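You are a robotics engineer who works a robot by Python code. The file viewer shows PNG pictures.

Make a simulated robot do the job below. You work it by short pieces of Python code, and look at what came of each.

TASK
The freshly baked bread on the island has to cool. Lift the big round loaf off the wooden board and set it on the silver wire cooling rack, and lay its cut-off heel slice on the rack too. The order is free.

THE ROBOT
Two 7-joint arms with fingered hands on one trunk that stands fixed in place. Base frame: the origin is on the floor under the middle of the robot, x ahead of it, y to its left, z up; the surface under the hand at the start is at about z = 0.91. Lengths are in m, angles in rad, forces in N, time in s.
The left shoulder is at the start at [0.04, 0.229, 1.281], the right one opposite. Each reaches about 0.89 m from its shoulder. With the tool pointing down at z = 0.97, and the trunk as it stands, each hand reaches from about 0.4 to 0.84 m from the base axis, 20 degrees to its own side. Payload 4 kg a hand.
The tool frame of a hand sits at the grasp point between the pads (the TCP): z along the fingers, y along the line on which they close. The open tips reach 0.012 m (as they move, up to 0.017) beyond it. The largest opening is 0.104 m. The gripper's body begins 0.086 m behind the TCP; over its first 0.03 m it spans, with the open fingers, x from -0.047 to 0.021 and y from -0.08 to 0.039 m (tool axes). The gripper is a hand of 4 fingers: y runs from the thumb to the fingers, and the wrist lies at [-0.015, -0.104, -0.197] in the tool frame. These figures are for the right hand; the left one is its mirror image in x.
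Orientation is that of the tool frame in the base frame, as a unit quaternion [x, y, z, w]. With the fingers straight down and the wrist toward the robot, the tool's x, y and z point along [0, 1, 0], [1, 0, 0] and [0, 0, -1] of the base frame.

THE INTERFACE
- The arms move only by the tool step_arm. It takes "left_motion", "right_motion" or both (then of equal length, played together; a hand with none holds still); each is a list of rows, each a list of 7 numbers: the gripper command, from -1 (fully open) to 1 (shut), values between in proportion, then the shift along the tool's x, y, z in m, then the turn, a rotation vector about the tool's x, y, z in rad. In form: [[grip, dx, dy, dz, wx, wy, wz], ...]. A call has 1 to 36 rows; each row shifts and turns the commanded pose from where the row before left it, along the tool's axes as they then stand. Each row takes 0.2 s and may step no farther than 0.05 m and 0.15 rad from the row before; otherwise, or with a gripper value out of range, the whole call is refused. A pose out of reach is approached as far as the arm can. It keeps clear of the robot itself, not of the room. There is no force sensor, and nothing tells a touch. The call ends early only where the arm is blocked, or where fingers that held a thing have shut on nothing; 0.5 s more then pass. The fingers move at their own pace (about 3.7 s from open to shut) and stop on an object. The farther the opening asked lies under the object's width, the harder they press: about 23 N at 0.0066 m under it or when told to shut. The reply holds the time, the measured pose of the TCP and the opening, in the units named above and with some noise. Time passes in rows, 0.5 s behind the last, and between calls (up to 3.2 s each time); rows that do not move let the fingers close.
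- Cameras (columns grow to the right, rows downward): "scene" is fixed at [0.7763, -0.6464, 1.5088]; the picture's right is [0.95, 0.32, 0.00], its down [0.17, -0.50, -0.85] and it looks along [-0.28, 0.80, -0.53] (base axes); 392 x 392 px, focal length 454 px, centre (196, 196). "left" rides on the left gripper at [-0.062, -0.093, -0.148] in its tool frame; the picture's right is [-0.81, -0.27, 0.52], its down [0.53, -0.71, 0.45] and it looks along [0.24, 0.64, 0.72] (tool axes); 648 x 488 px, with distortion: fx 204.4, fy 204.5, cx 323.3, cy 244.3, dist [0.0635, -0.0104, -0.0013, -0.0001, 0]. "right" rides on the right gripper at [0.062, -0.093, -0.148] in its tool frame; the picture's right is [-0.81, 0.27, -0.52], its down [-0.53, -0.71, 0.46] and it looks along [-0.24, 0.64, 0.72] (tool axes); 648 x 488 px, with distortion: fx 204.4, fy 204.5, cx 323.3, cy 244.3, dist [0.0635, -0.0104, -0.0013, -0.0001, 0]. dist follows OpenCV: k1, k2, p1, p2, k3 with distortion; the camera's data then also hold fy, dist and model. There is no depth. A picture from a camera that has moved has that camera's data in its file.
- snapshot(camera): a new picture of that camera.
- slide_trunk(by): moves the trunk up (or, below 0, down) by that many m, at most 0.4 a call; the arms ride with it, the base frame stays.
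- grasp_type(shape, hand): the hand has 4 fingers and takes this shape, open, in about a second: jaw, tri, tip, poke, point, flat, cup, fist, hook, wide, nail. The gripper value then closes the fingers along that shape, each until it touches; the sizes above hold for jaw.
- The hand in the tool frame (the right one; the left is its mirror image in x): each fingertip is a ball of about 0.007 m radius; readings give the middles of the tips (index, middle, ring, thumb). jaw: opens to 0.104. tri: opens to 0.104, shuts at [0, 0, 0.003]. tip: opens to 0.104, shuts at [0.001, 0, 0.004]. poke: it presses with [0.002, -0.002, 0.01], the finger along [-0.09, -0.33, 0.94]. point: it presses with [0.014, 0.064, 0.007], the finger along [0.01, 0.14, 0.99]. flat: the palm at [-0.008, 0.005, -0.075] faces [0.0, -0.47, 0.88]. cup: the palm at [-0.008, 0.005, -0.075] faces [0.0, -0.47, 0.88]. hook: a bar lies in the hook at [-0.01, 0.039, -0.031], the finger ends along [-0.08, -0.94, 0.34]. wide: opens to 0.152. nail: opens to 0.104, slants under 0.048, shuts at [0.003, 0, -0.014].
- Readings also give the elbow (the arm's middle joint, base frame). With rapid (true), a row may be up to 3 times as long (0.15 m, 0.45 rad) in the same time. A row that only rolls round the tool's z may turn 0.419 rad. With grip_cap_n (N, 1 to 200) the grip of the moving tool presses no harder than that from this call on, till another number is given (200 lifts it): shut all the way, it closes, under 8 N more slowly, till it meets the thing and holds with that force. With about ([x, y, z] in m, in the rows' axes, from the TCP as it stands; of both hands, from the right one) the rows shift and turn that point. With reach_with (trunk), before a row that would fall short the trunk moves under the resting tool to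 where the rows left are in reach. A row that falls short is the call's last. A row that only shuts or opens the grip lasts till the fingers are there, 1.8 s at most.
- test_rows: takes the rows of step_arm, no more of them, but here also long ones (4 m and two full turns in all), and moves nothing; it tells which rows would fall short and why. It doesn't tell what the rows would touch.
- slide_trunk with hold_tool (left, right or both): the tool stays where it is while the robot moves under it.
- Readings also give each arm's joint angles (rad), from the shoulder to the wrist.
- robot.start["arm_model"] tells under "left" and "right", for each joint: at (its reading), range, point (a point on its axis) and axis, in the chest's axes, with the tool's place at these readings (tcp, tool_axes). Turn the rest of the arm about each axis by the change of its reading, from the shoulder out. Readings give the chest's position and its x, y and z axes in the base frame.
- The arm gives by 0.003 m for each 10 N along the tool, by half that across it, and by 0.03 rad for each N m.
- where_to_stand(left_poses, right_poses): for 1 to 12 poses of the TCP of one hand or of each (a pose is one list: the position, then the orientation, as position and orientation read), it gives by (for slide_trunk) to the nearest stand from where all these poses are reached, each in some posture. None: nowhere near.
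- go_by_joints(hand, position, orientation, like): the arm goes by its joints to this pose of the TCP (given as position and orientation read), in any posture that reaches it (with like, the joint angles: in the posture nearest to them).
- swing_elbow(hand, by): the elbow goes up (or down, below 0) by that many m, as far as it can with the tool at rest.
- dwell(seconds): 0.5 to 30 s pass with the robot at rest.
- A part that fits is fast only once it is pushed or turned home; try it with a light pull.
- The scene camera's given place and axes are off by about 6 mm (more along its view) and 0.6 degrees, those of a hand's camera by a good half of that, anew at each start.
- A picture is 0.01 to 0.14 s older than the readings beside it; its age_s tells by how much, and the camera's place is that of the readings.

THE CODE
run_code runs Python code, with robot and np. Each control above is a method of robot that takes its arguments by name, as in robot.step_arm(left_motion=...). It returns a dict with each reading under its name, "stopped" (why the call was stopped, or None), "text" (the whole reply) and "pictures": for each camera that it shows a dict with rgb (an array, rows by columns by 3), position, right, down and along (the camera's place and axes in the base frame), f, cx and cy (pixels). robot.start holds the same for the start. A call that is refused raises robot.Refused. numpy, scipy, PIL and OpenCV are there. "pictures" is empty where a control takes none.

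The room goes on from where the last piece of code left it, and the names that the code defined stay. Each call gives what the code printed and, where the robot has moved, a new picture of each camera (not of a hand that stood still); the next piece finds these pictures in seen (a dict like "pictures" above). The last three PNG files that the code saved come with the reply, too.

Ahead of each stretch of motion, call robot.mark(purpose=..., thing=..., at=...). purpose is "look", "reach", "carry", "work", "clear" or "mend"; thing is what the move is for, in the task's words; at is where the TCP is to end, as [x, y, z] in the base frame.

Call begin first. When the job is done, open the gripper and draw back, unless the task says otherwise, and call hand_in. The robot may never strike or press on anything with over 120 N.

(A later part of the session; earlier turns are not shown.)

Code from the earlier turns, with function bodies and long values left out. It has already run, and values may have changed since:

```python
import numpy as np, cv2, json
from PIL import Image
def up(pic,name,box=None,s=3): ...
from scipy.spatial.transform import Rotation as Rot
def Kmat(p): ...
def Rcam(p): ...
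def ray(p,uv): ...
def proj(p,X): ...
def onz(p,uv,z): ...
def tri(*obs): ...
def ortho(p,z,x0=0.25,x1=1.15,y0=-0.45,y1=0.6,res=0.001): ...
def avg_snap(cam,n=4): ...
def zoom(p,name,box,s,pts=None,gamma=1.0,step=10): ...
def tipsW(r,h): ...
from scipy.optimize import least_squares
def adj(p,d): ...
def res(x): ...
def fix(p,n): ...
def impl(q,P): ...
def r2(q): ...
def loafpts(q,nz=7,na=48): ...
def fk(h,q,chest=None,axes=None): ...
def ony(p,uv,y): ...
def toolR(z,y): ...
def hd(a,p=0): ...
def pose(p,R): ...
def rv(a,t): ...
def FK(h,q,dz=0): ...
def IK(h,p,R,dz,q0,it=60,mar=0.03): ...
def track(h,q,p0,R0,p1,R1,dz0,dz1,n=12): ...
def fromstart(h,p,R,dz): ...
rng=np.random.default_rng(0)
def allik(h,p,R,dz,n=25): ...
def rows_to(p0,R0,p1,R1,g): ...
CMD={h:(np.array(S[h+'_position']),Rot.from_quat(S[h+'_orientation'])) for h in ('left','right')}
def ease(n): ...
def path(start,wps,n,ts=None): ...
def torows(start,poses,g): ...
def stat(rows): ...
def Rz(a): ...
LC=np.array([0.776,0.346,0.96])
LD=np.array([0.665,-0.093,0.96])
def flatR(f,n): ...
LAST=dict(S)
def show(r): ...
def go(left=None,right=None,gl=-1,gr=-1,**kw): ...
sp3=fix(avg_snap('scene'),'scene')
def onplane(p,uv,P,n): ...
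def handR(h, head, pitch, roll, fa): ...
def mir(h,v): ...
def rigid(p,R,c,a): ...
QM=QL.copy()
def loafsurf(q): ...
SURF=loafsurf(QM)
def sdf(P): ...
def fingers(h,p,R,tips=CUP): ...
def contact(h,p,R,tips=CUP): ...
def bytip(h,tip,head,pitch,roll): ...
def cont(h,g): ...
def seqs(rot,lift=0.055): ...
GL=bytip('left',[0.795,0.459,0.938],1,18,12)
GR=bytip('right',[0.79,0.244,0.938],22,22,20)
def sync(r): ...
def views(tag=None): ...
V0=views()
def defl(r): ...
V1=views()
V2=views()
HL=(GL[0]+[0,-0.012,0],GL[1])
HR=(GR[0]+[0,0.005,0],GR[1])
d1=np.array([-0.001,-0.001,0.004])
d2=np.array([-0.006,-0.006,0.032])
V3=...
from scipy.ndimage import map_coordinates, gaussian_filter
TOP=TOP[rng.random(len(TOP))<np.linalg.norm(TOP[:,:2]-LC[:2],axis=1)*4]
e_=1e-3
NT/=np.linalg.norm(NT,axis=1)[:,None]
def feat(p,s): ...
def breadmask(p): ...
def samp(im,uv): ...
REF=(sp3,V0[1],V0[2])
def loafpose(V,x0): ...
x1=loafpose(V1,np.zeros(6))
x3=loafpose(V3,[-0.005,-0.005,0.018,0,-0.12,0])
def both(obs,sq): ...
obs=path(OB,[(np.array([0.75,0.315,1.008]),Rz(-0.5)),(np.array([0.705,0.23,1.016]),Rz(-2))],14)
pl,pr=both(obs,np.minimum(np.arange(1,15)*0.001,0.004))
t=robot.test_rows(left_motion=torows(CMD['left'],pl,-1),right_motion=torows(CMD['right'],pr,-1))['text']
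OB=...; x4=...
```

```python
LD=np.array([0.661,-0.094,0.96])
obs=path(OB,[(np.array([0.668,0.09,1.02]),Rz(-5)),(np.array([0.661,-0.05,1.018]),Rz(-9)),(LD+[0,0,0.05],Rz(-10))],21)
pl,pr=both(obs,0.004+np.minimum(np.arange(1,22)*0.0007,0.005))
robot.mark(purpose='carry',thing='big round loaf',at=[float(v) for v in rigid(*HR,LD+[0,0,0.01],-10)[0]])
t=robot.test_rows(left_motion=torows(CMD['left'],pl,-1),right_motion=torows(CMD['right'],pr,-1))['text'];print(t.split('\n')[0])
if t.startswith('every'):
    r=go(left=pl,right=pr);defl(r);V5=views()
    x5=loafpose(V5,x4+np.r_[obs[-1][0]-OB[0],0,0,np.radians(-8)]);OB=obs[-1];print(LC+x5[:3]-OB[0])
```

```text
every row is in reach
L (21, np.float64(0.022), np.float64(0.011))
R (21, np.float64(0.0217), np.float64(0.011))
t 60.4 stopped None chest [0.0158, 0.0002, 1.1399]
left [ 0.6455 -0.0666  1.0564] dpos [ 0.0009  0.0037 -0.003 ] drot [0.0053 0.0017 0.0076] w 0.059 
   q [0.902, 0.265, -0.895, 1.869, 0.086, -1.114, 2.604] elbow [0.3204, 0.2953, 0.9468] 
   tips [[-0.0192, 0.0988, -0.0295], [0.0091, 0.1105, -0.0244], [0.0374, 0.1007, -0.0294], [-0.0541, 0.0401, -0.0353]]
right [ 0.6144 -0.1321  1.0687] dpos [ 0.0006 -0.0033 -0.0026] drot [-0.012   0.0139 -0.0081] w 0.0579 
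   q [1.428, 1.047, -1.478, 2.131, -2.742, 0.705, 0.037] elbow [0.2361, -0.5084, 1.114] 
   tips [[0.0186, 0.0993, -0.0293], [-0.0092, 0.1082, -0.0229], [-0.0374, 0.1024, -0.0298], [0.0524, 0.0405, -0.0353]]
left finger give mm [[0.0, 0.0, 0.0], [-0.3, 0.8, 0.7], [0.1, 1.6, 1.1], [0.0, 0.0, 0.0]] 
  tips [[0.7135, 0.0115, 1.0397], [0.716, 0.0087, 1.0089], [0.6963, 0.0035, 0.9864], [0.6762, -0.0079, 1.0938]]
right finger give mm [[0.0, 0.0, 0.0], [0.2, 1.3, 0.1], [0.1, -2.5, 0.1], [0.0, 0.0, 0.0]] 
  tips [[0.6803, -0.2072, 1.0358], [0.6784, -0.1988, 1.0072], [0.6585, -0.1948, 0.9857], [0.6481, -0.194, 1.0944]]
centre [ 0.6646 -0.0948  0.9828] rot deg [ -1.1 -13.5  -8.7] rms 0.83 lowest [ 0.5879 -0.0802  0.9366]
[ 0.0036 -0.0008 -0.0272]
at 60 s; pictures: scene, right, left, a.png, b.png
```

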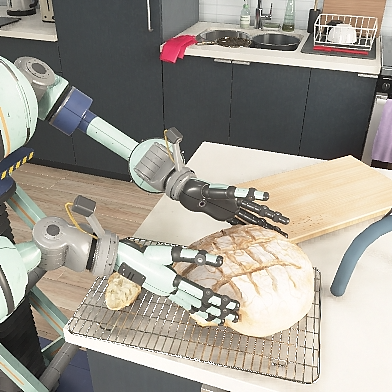

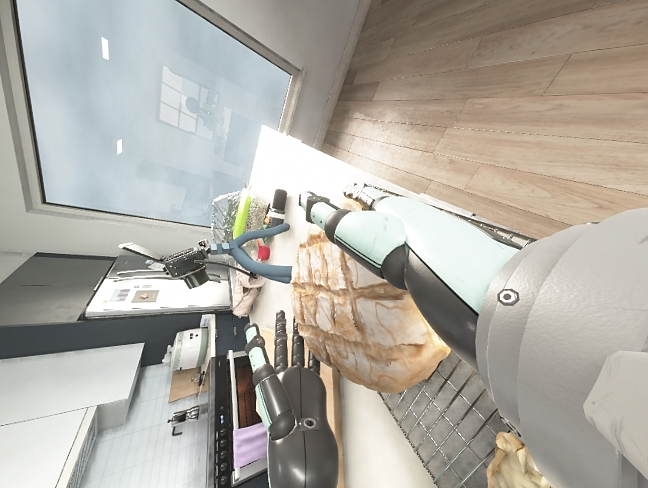

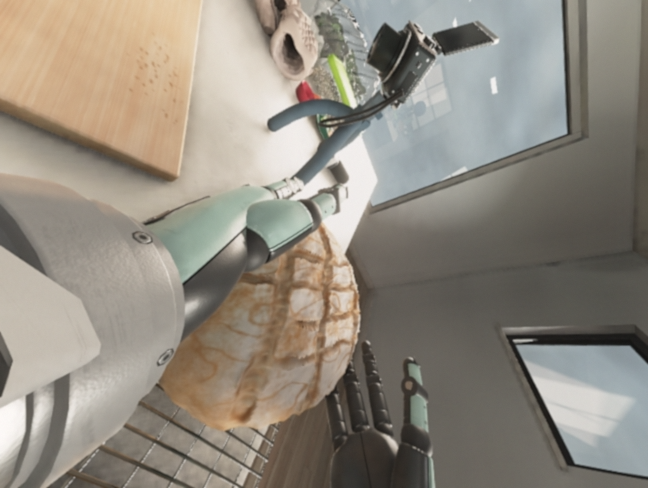

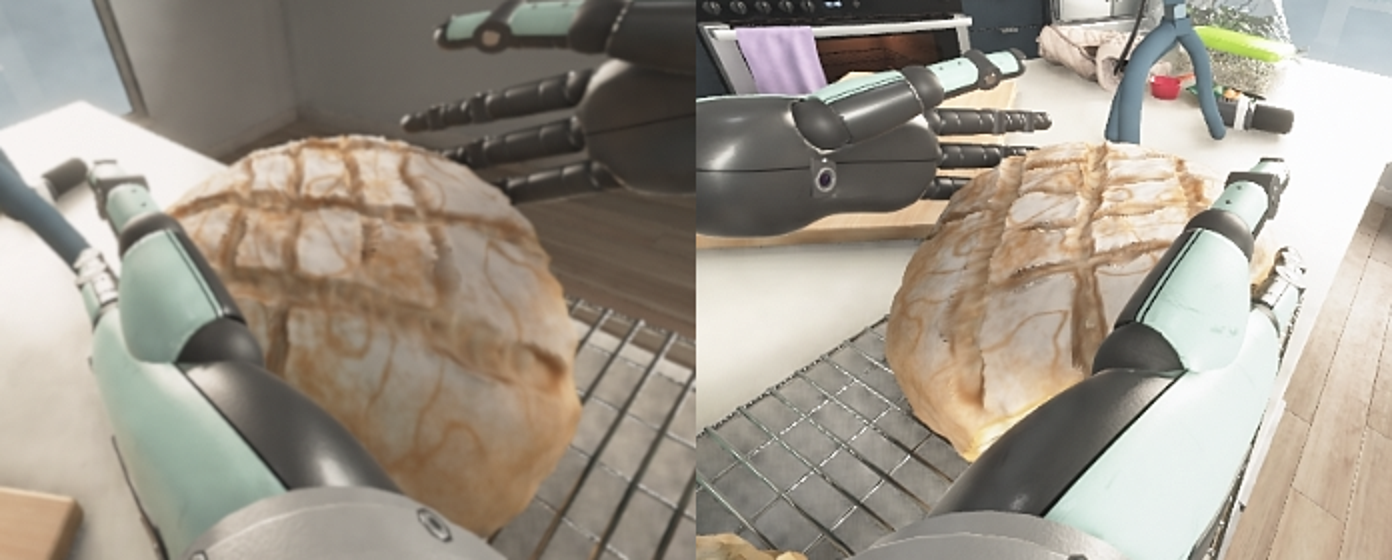

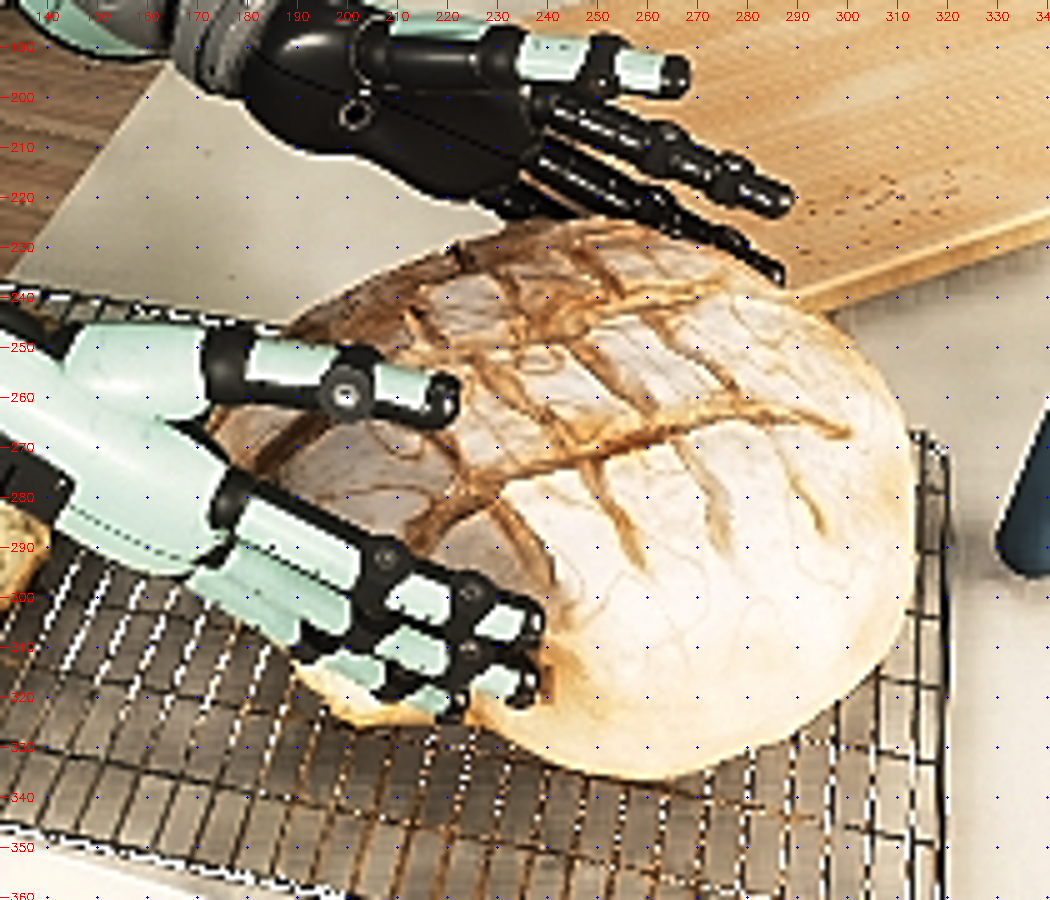

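```python
obs=path(OB,[(LD+[0,0.001,0.023],Rz(-10))],7)
pl,pr=both(obs,0.009)
for h,pp in (('left',pl),('right',pr)):
    q,e,pts=IK(h,*pp[-1],-0.141,LAST[h+'_joint angles']);print(h,pts[3],pts[4],'ball',pts[5]+(pts[4]-pts[5])*0.53,pts[5])
    assert (pts[5]+(pts[4]-pts[5])*0.53)[2]>0.985
robot.mark(purpose='carry',thing='big round loaf',at=[float(v) for v in pr[-1][0]])
t=robot.test_rows(left_motion=torows(CMD['left'],pl,-1),right_motion=torows(CMD['right'],pr,-1))['text'];print(t.split('\n')[0])
if t.startswith('every'):
    r=go(left=pl,right=pr);defl(r);V6=views()
    x6=loafpose(V6,x5+np.r_[0,0,-0.023,0,0.17,0]);OB=obs[-1]
```

```text
left [0.3212 0.2976 0.9284] [0.3814 0.2175 0.9611] ball [0.4158 0.1361 1.0097] [0.4546 0.0444 1.0645]
right [ 0.2501 -0.5091  1.0809] [ 0.3249 -0.4347  1.077 ] ball [ 0.3731 -0.3462  1.0786] [ 0.4275 -0.2463  1.0805]
every row is in reach
L (7, np.float64(0.0055), np.float64(0.0))
R (7, np.float64(0.0055), np.float64(0.0))
t 62.3 stopped None chest [0.017, -0.0008, 1.1406]
left [ 0.6456 -0.0669  1.0328] dpos [0.001  0.0024 0.0004] drot [ 0.0083 -0.0019  0.0068] w 0.057 
   q [0.848, 0.267, -0.902, 1.854, 0.04, -1.065, 2.606] elbow [0.307, 0.2978, 0.9323] 
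   tips [[-0.0192, 0.0988, -0.0295], [0.0091, 0.1105, -0.0244], [0.0377, 0.1015, -0.0311], [-0.0541, 0.0401, -0.0353]]
right [ 0.6148 -0.1315  1.0444] dpos [ 0.001  -0.0037  0.0001] drot [-0.0167  0.0061 -0.009 ] w 0.0563 
   q [1.36, 1.04, -1.485, 2.119, -2.85, 0.686, 0.084] elbow [0.2377, -0.5099, 1.1045] 
   tips [[0.0186, 0.0993, -0.0293], [-0.0092, 0.1082, -0.0229], [-0.0382, 0.1015, -0.0307], [0.0524, 0.0405, -0.0353]]
left finger give mm [[0.0, 0.0, 0.0], [-0.3, 0.8, 0.7], [-0.2, 3.4, 0.6], [0.0, 0.0, 0.0]] 
  tips [[0.7138, 0.0112, 1.0166], [0.7163, 0.0084, 0.9858], [0.6964, 0.0052, 0.9627], [0.6762, -0.0084, 1.0705]]
right finger give mm [[0.0, 0.0, 0.0], [0.2, 1.3, 0.1], [-1.3, -2.7, -0.1], [0.0, 0.0, 0.0]] 
  tips [[0.6809, -0.2068, 1.0124], [0.6792, -0.1985, 0.9838], [0.658, -0.1948, 0.9618], [0.6483, -0.1933, 1.0706]]
centre [ 0.6628 -0.0943  0.9646] rot deg [-1.  -3.3 -7.8] rms 0.63 lowest [ 0.6276 -0.0799  0.9292]
at 62 s; pictures: scene, right, left, a.png, b.png
```

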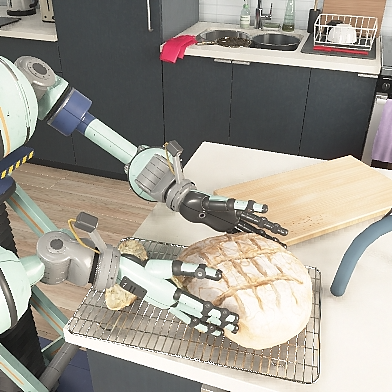

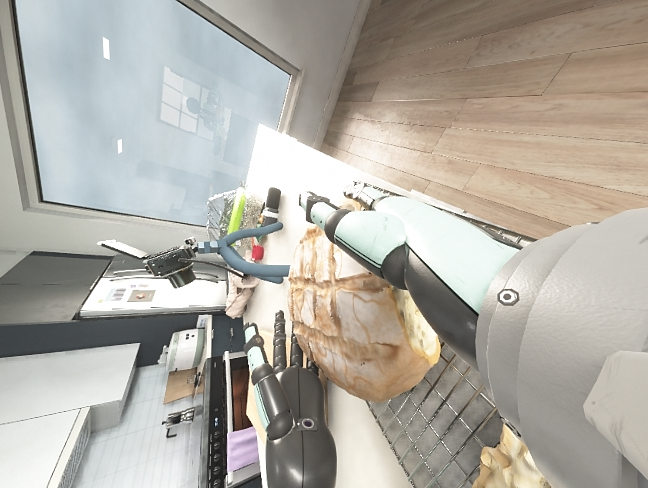

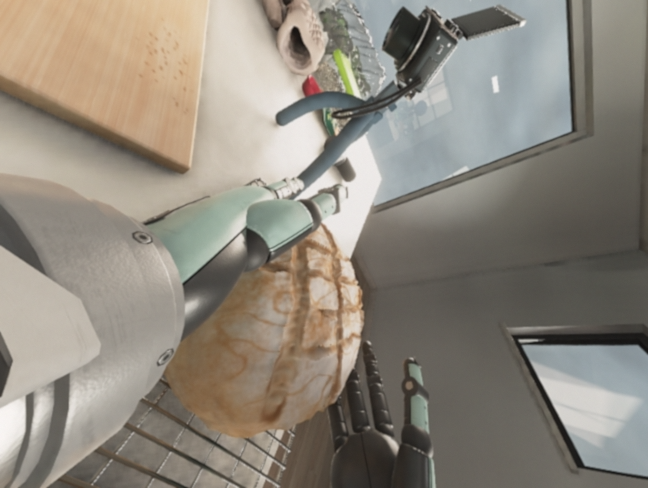

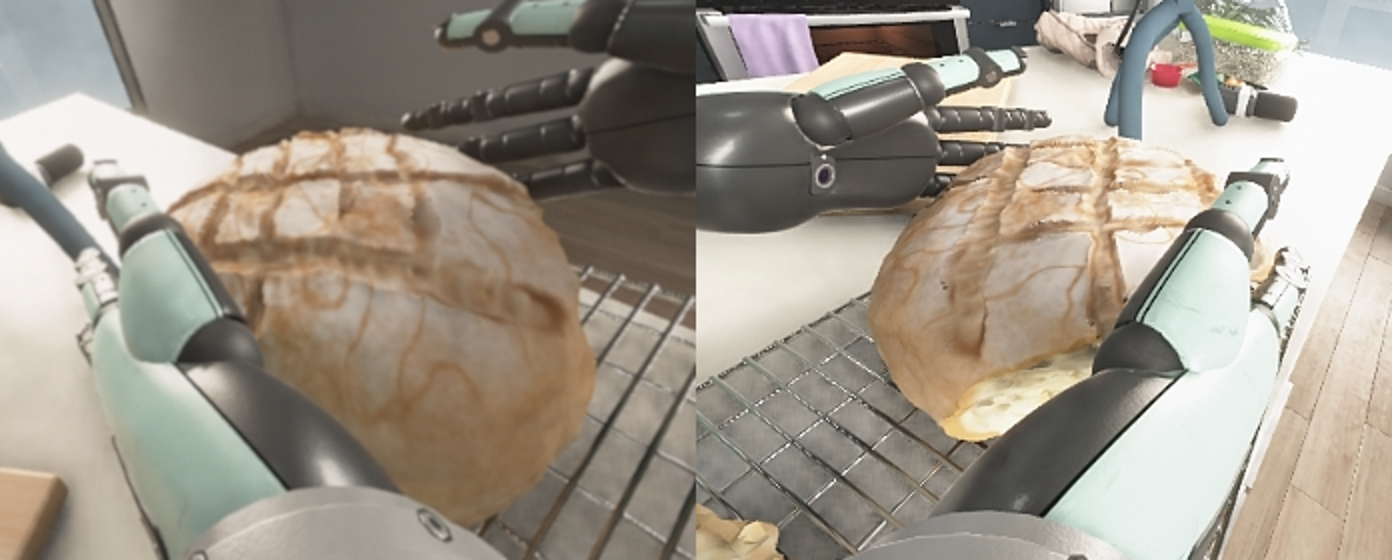

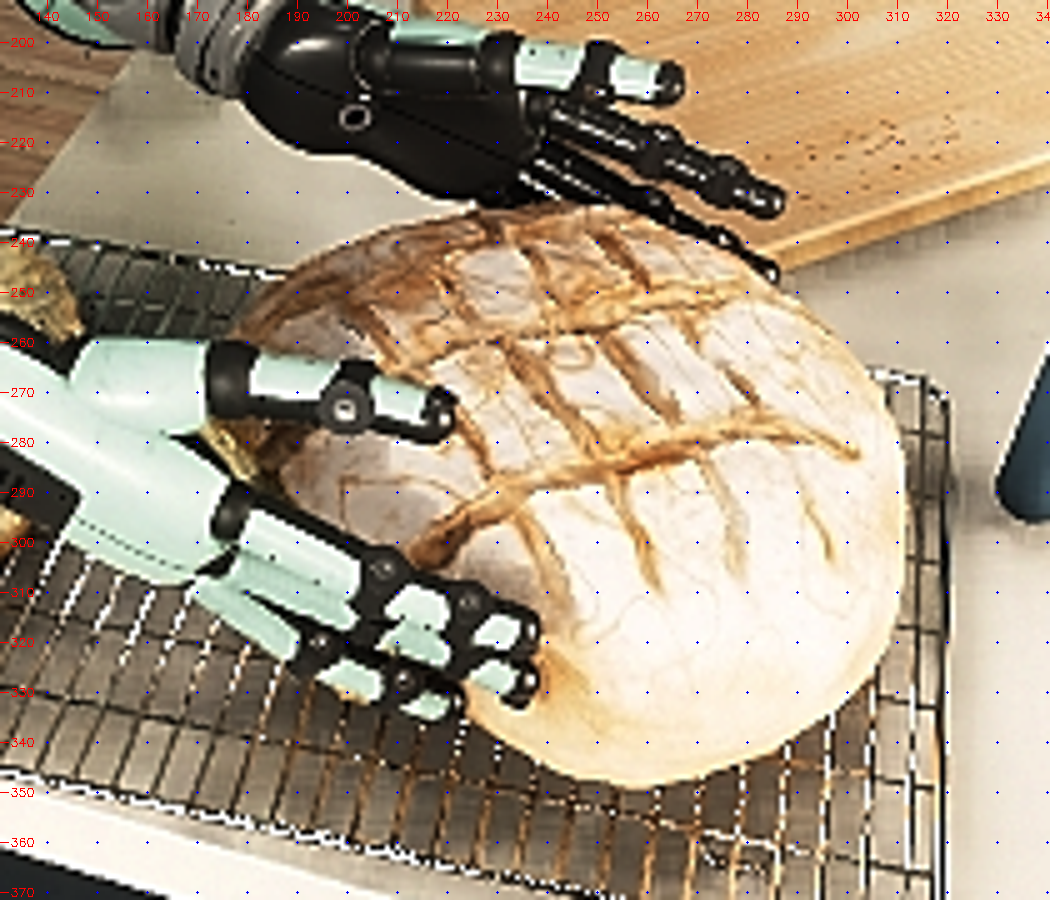

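```python
o=Rz(-10).apply([0,1,0]);L,R_=CMD['left'],CMD['right']
pl=path(L,[(L[0]+o*0.042,L[1]),(L[0]+o*0.10+[-0.03,0,0.14],L[1])],20,ts=[0.42,1])
pr=path(R_,[(R_[0]-o*0.042,R_[1]),(R_[0]-o*0.08+[-0.015,0,0.14],R_[1])],20,ts=[0.42,1])
robot.mark(purpose='clear',thing='big round loaf',at=[float(v) for v in pr[-1][0]])
t=robot.test_rows(left_motion=torows(CMD['left'],pl,-1),right_motion=torows(CMD['right'],pr,-1))['text'];print(t.split('\n')[0])
if t.startswith('every'):
    r=go(left=pl,right=pr);V7=views()
    x7=loafpose(V7,x6+np.r_[0,0,-0.003,0,0.04,0])
    zoom(V7[0],'b.png',(55,140,392,392),4,gamma=1.5,step=20)
    Image.fromarray(np.hstack([ortho(p,0.95,0.35,0.9,-0.3,0.12) for p in V7])).save('c.png')
```

```text
every row is in reach
L (20, np.float64(0.0192), np.float64(0.0))
R (20, np.float64(0.0187), np.float64(0.0))
t 67.3 stopped None chest [0.0151, 0.0004, 1.1407]
left [0.6313 0.0307 1.1716] dpos [-0.0007  0.0015 -0.0008] drot [-0.0023 -0.0019  0.0015] w 0.0594 
   q [1.087, 0.496, -0.747, 2.033, 0.461, -1.239, 2.536] elbow [0.3237, 0.3715, 1.0137] 
   tips [[-0.0192, 0.0988, -0.0295], [0.0105, 0.11, -0.0246], [0.0379, 0.1001, -0.028], [-0.0541, 0.0401, -0.0353]]
right [ 0.5839 -0.207   1.1848] dpos [-0.001  -0.0005  0.0005] drot [-0.006   0.0018 -0.0008] w 0.0563 
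   q [1.705, 1.276, -1.44, 2.164, -2.169, 0.66, -0.351] elbow [0.1701, -0.5483, 1.1643] 
   tips [[0.0186, 0.0993, -0.0293], [-0.0087, 0.1091, -0.0238], [-0.0375, 0.1005, -0.0265], [0.0524, 0.0405, -0.0353]]
centre [ 0.6663 -0.0955  0.9625] rot deg [-0.1 -0.2 -9.8] rms 0.52 lowest [ 0.6623 -0.0932  0.9284]
at 67 s; pictures: scene, right, left, a.png, b.png, c.png
```

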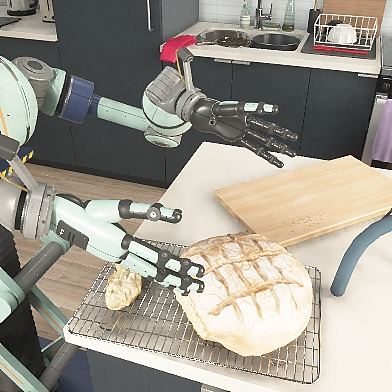

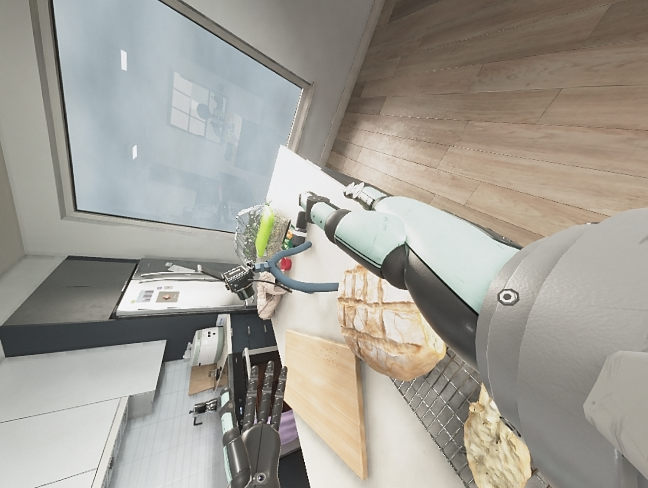

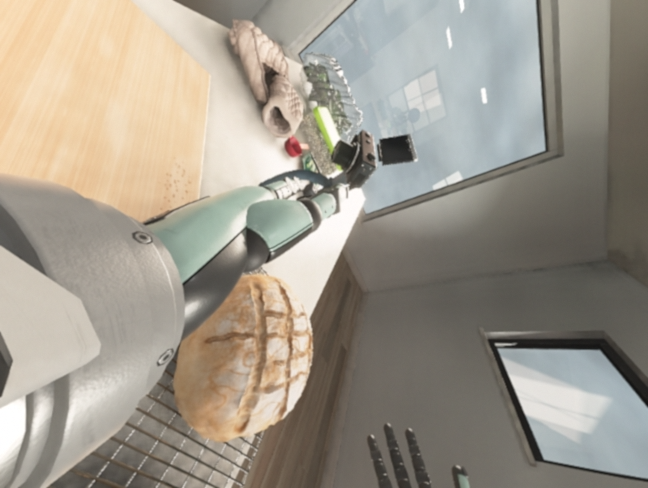

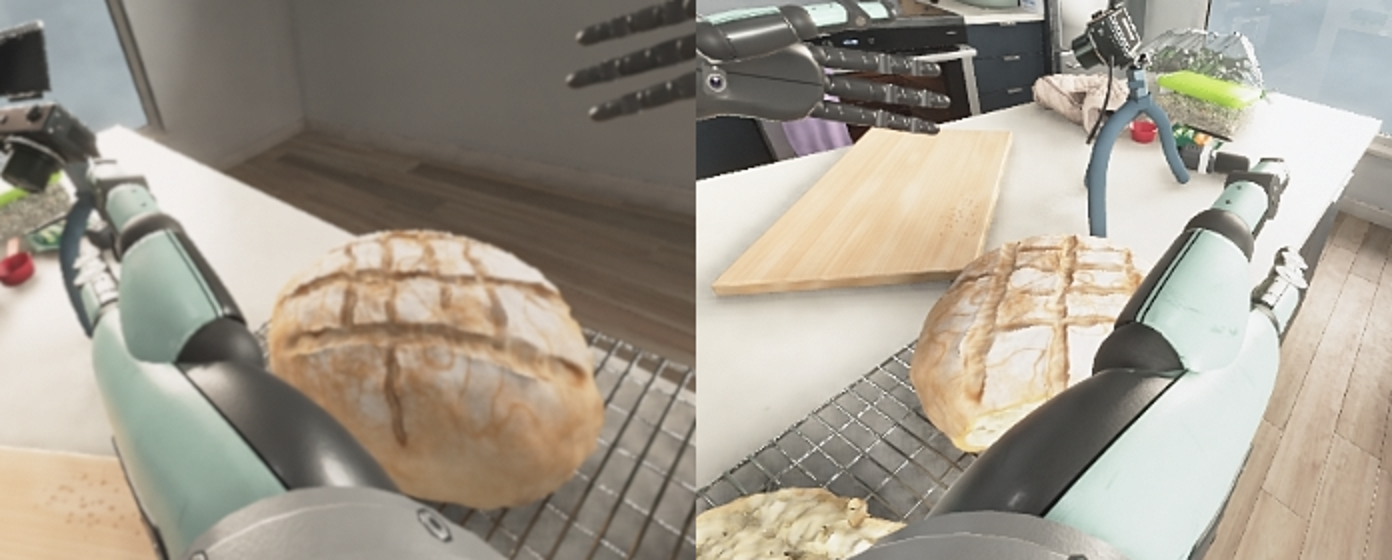

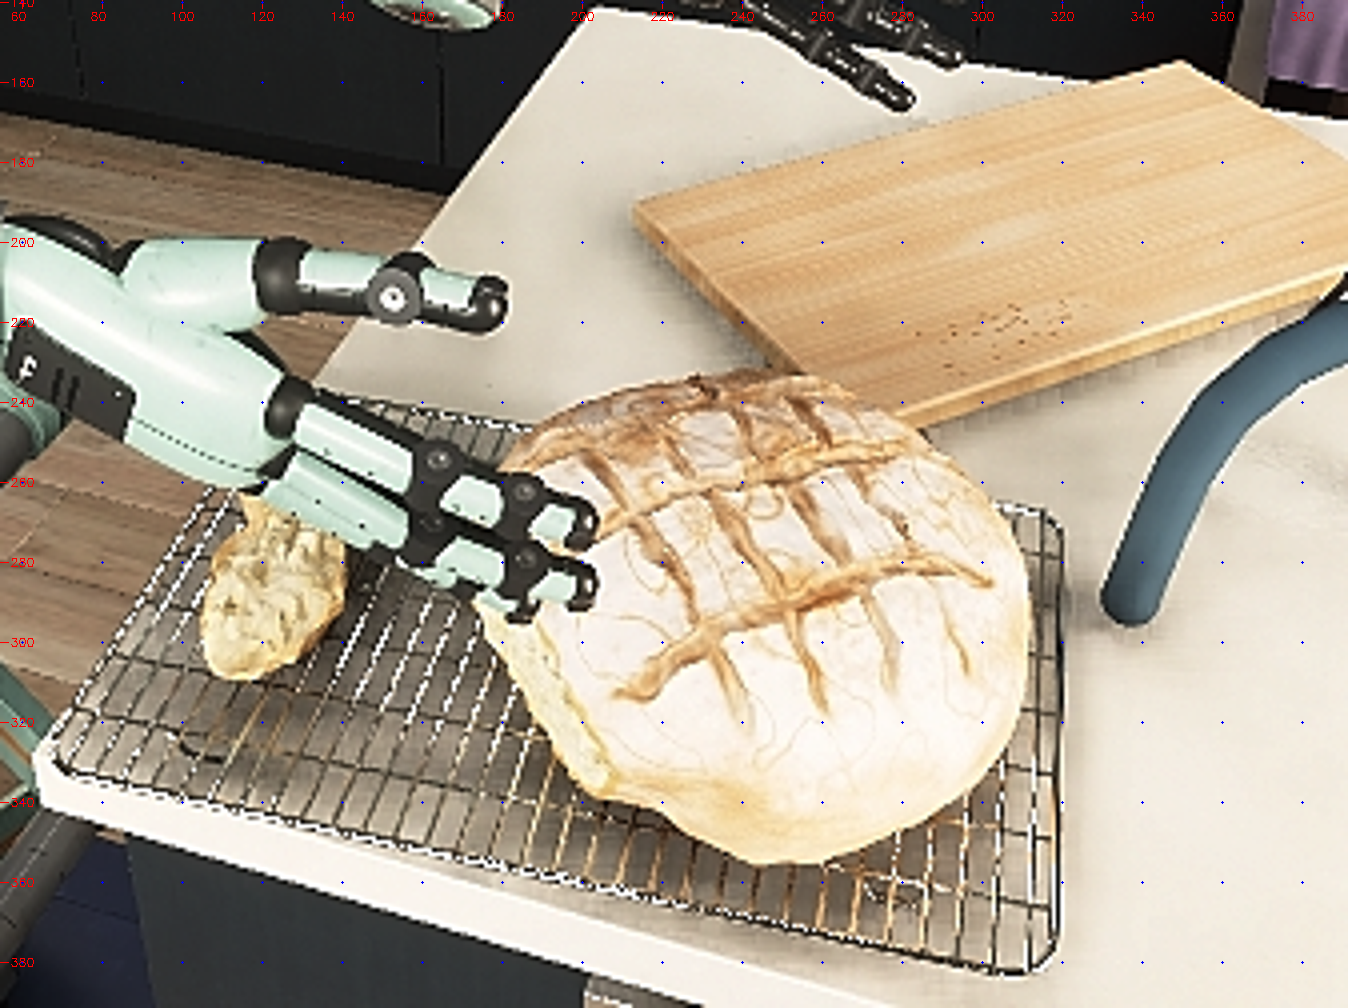

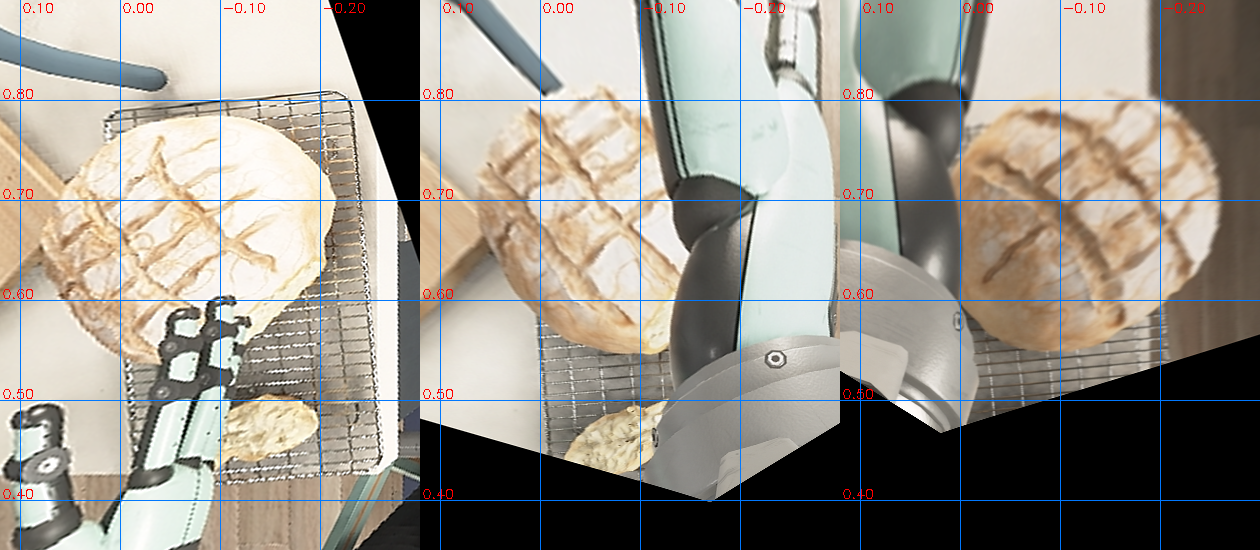

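Request:
hand_in()

```text
Handed in.
```

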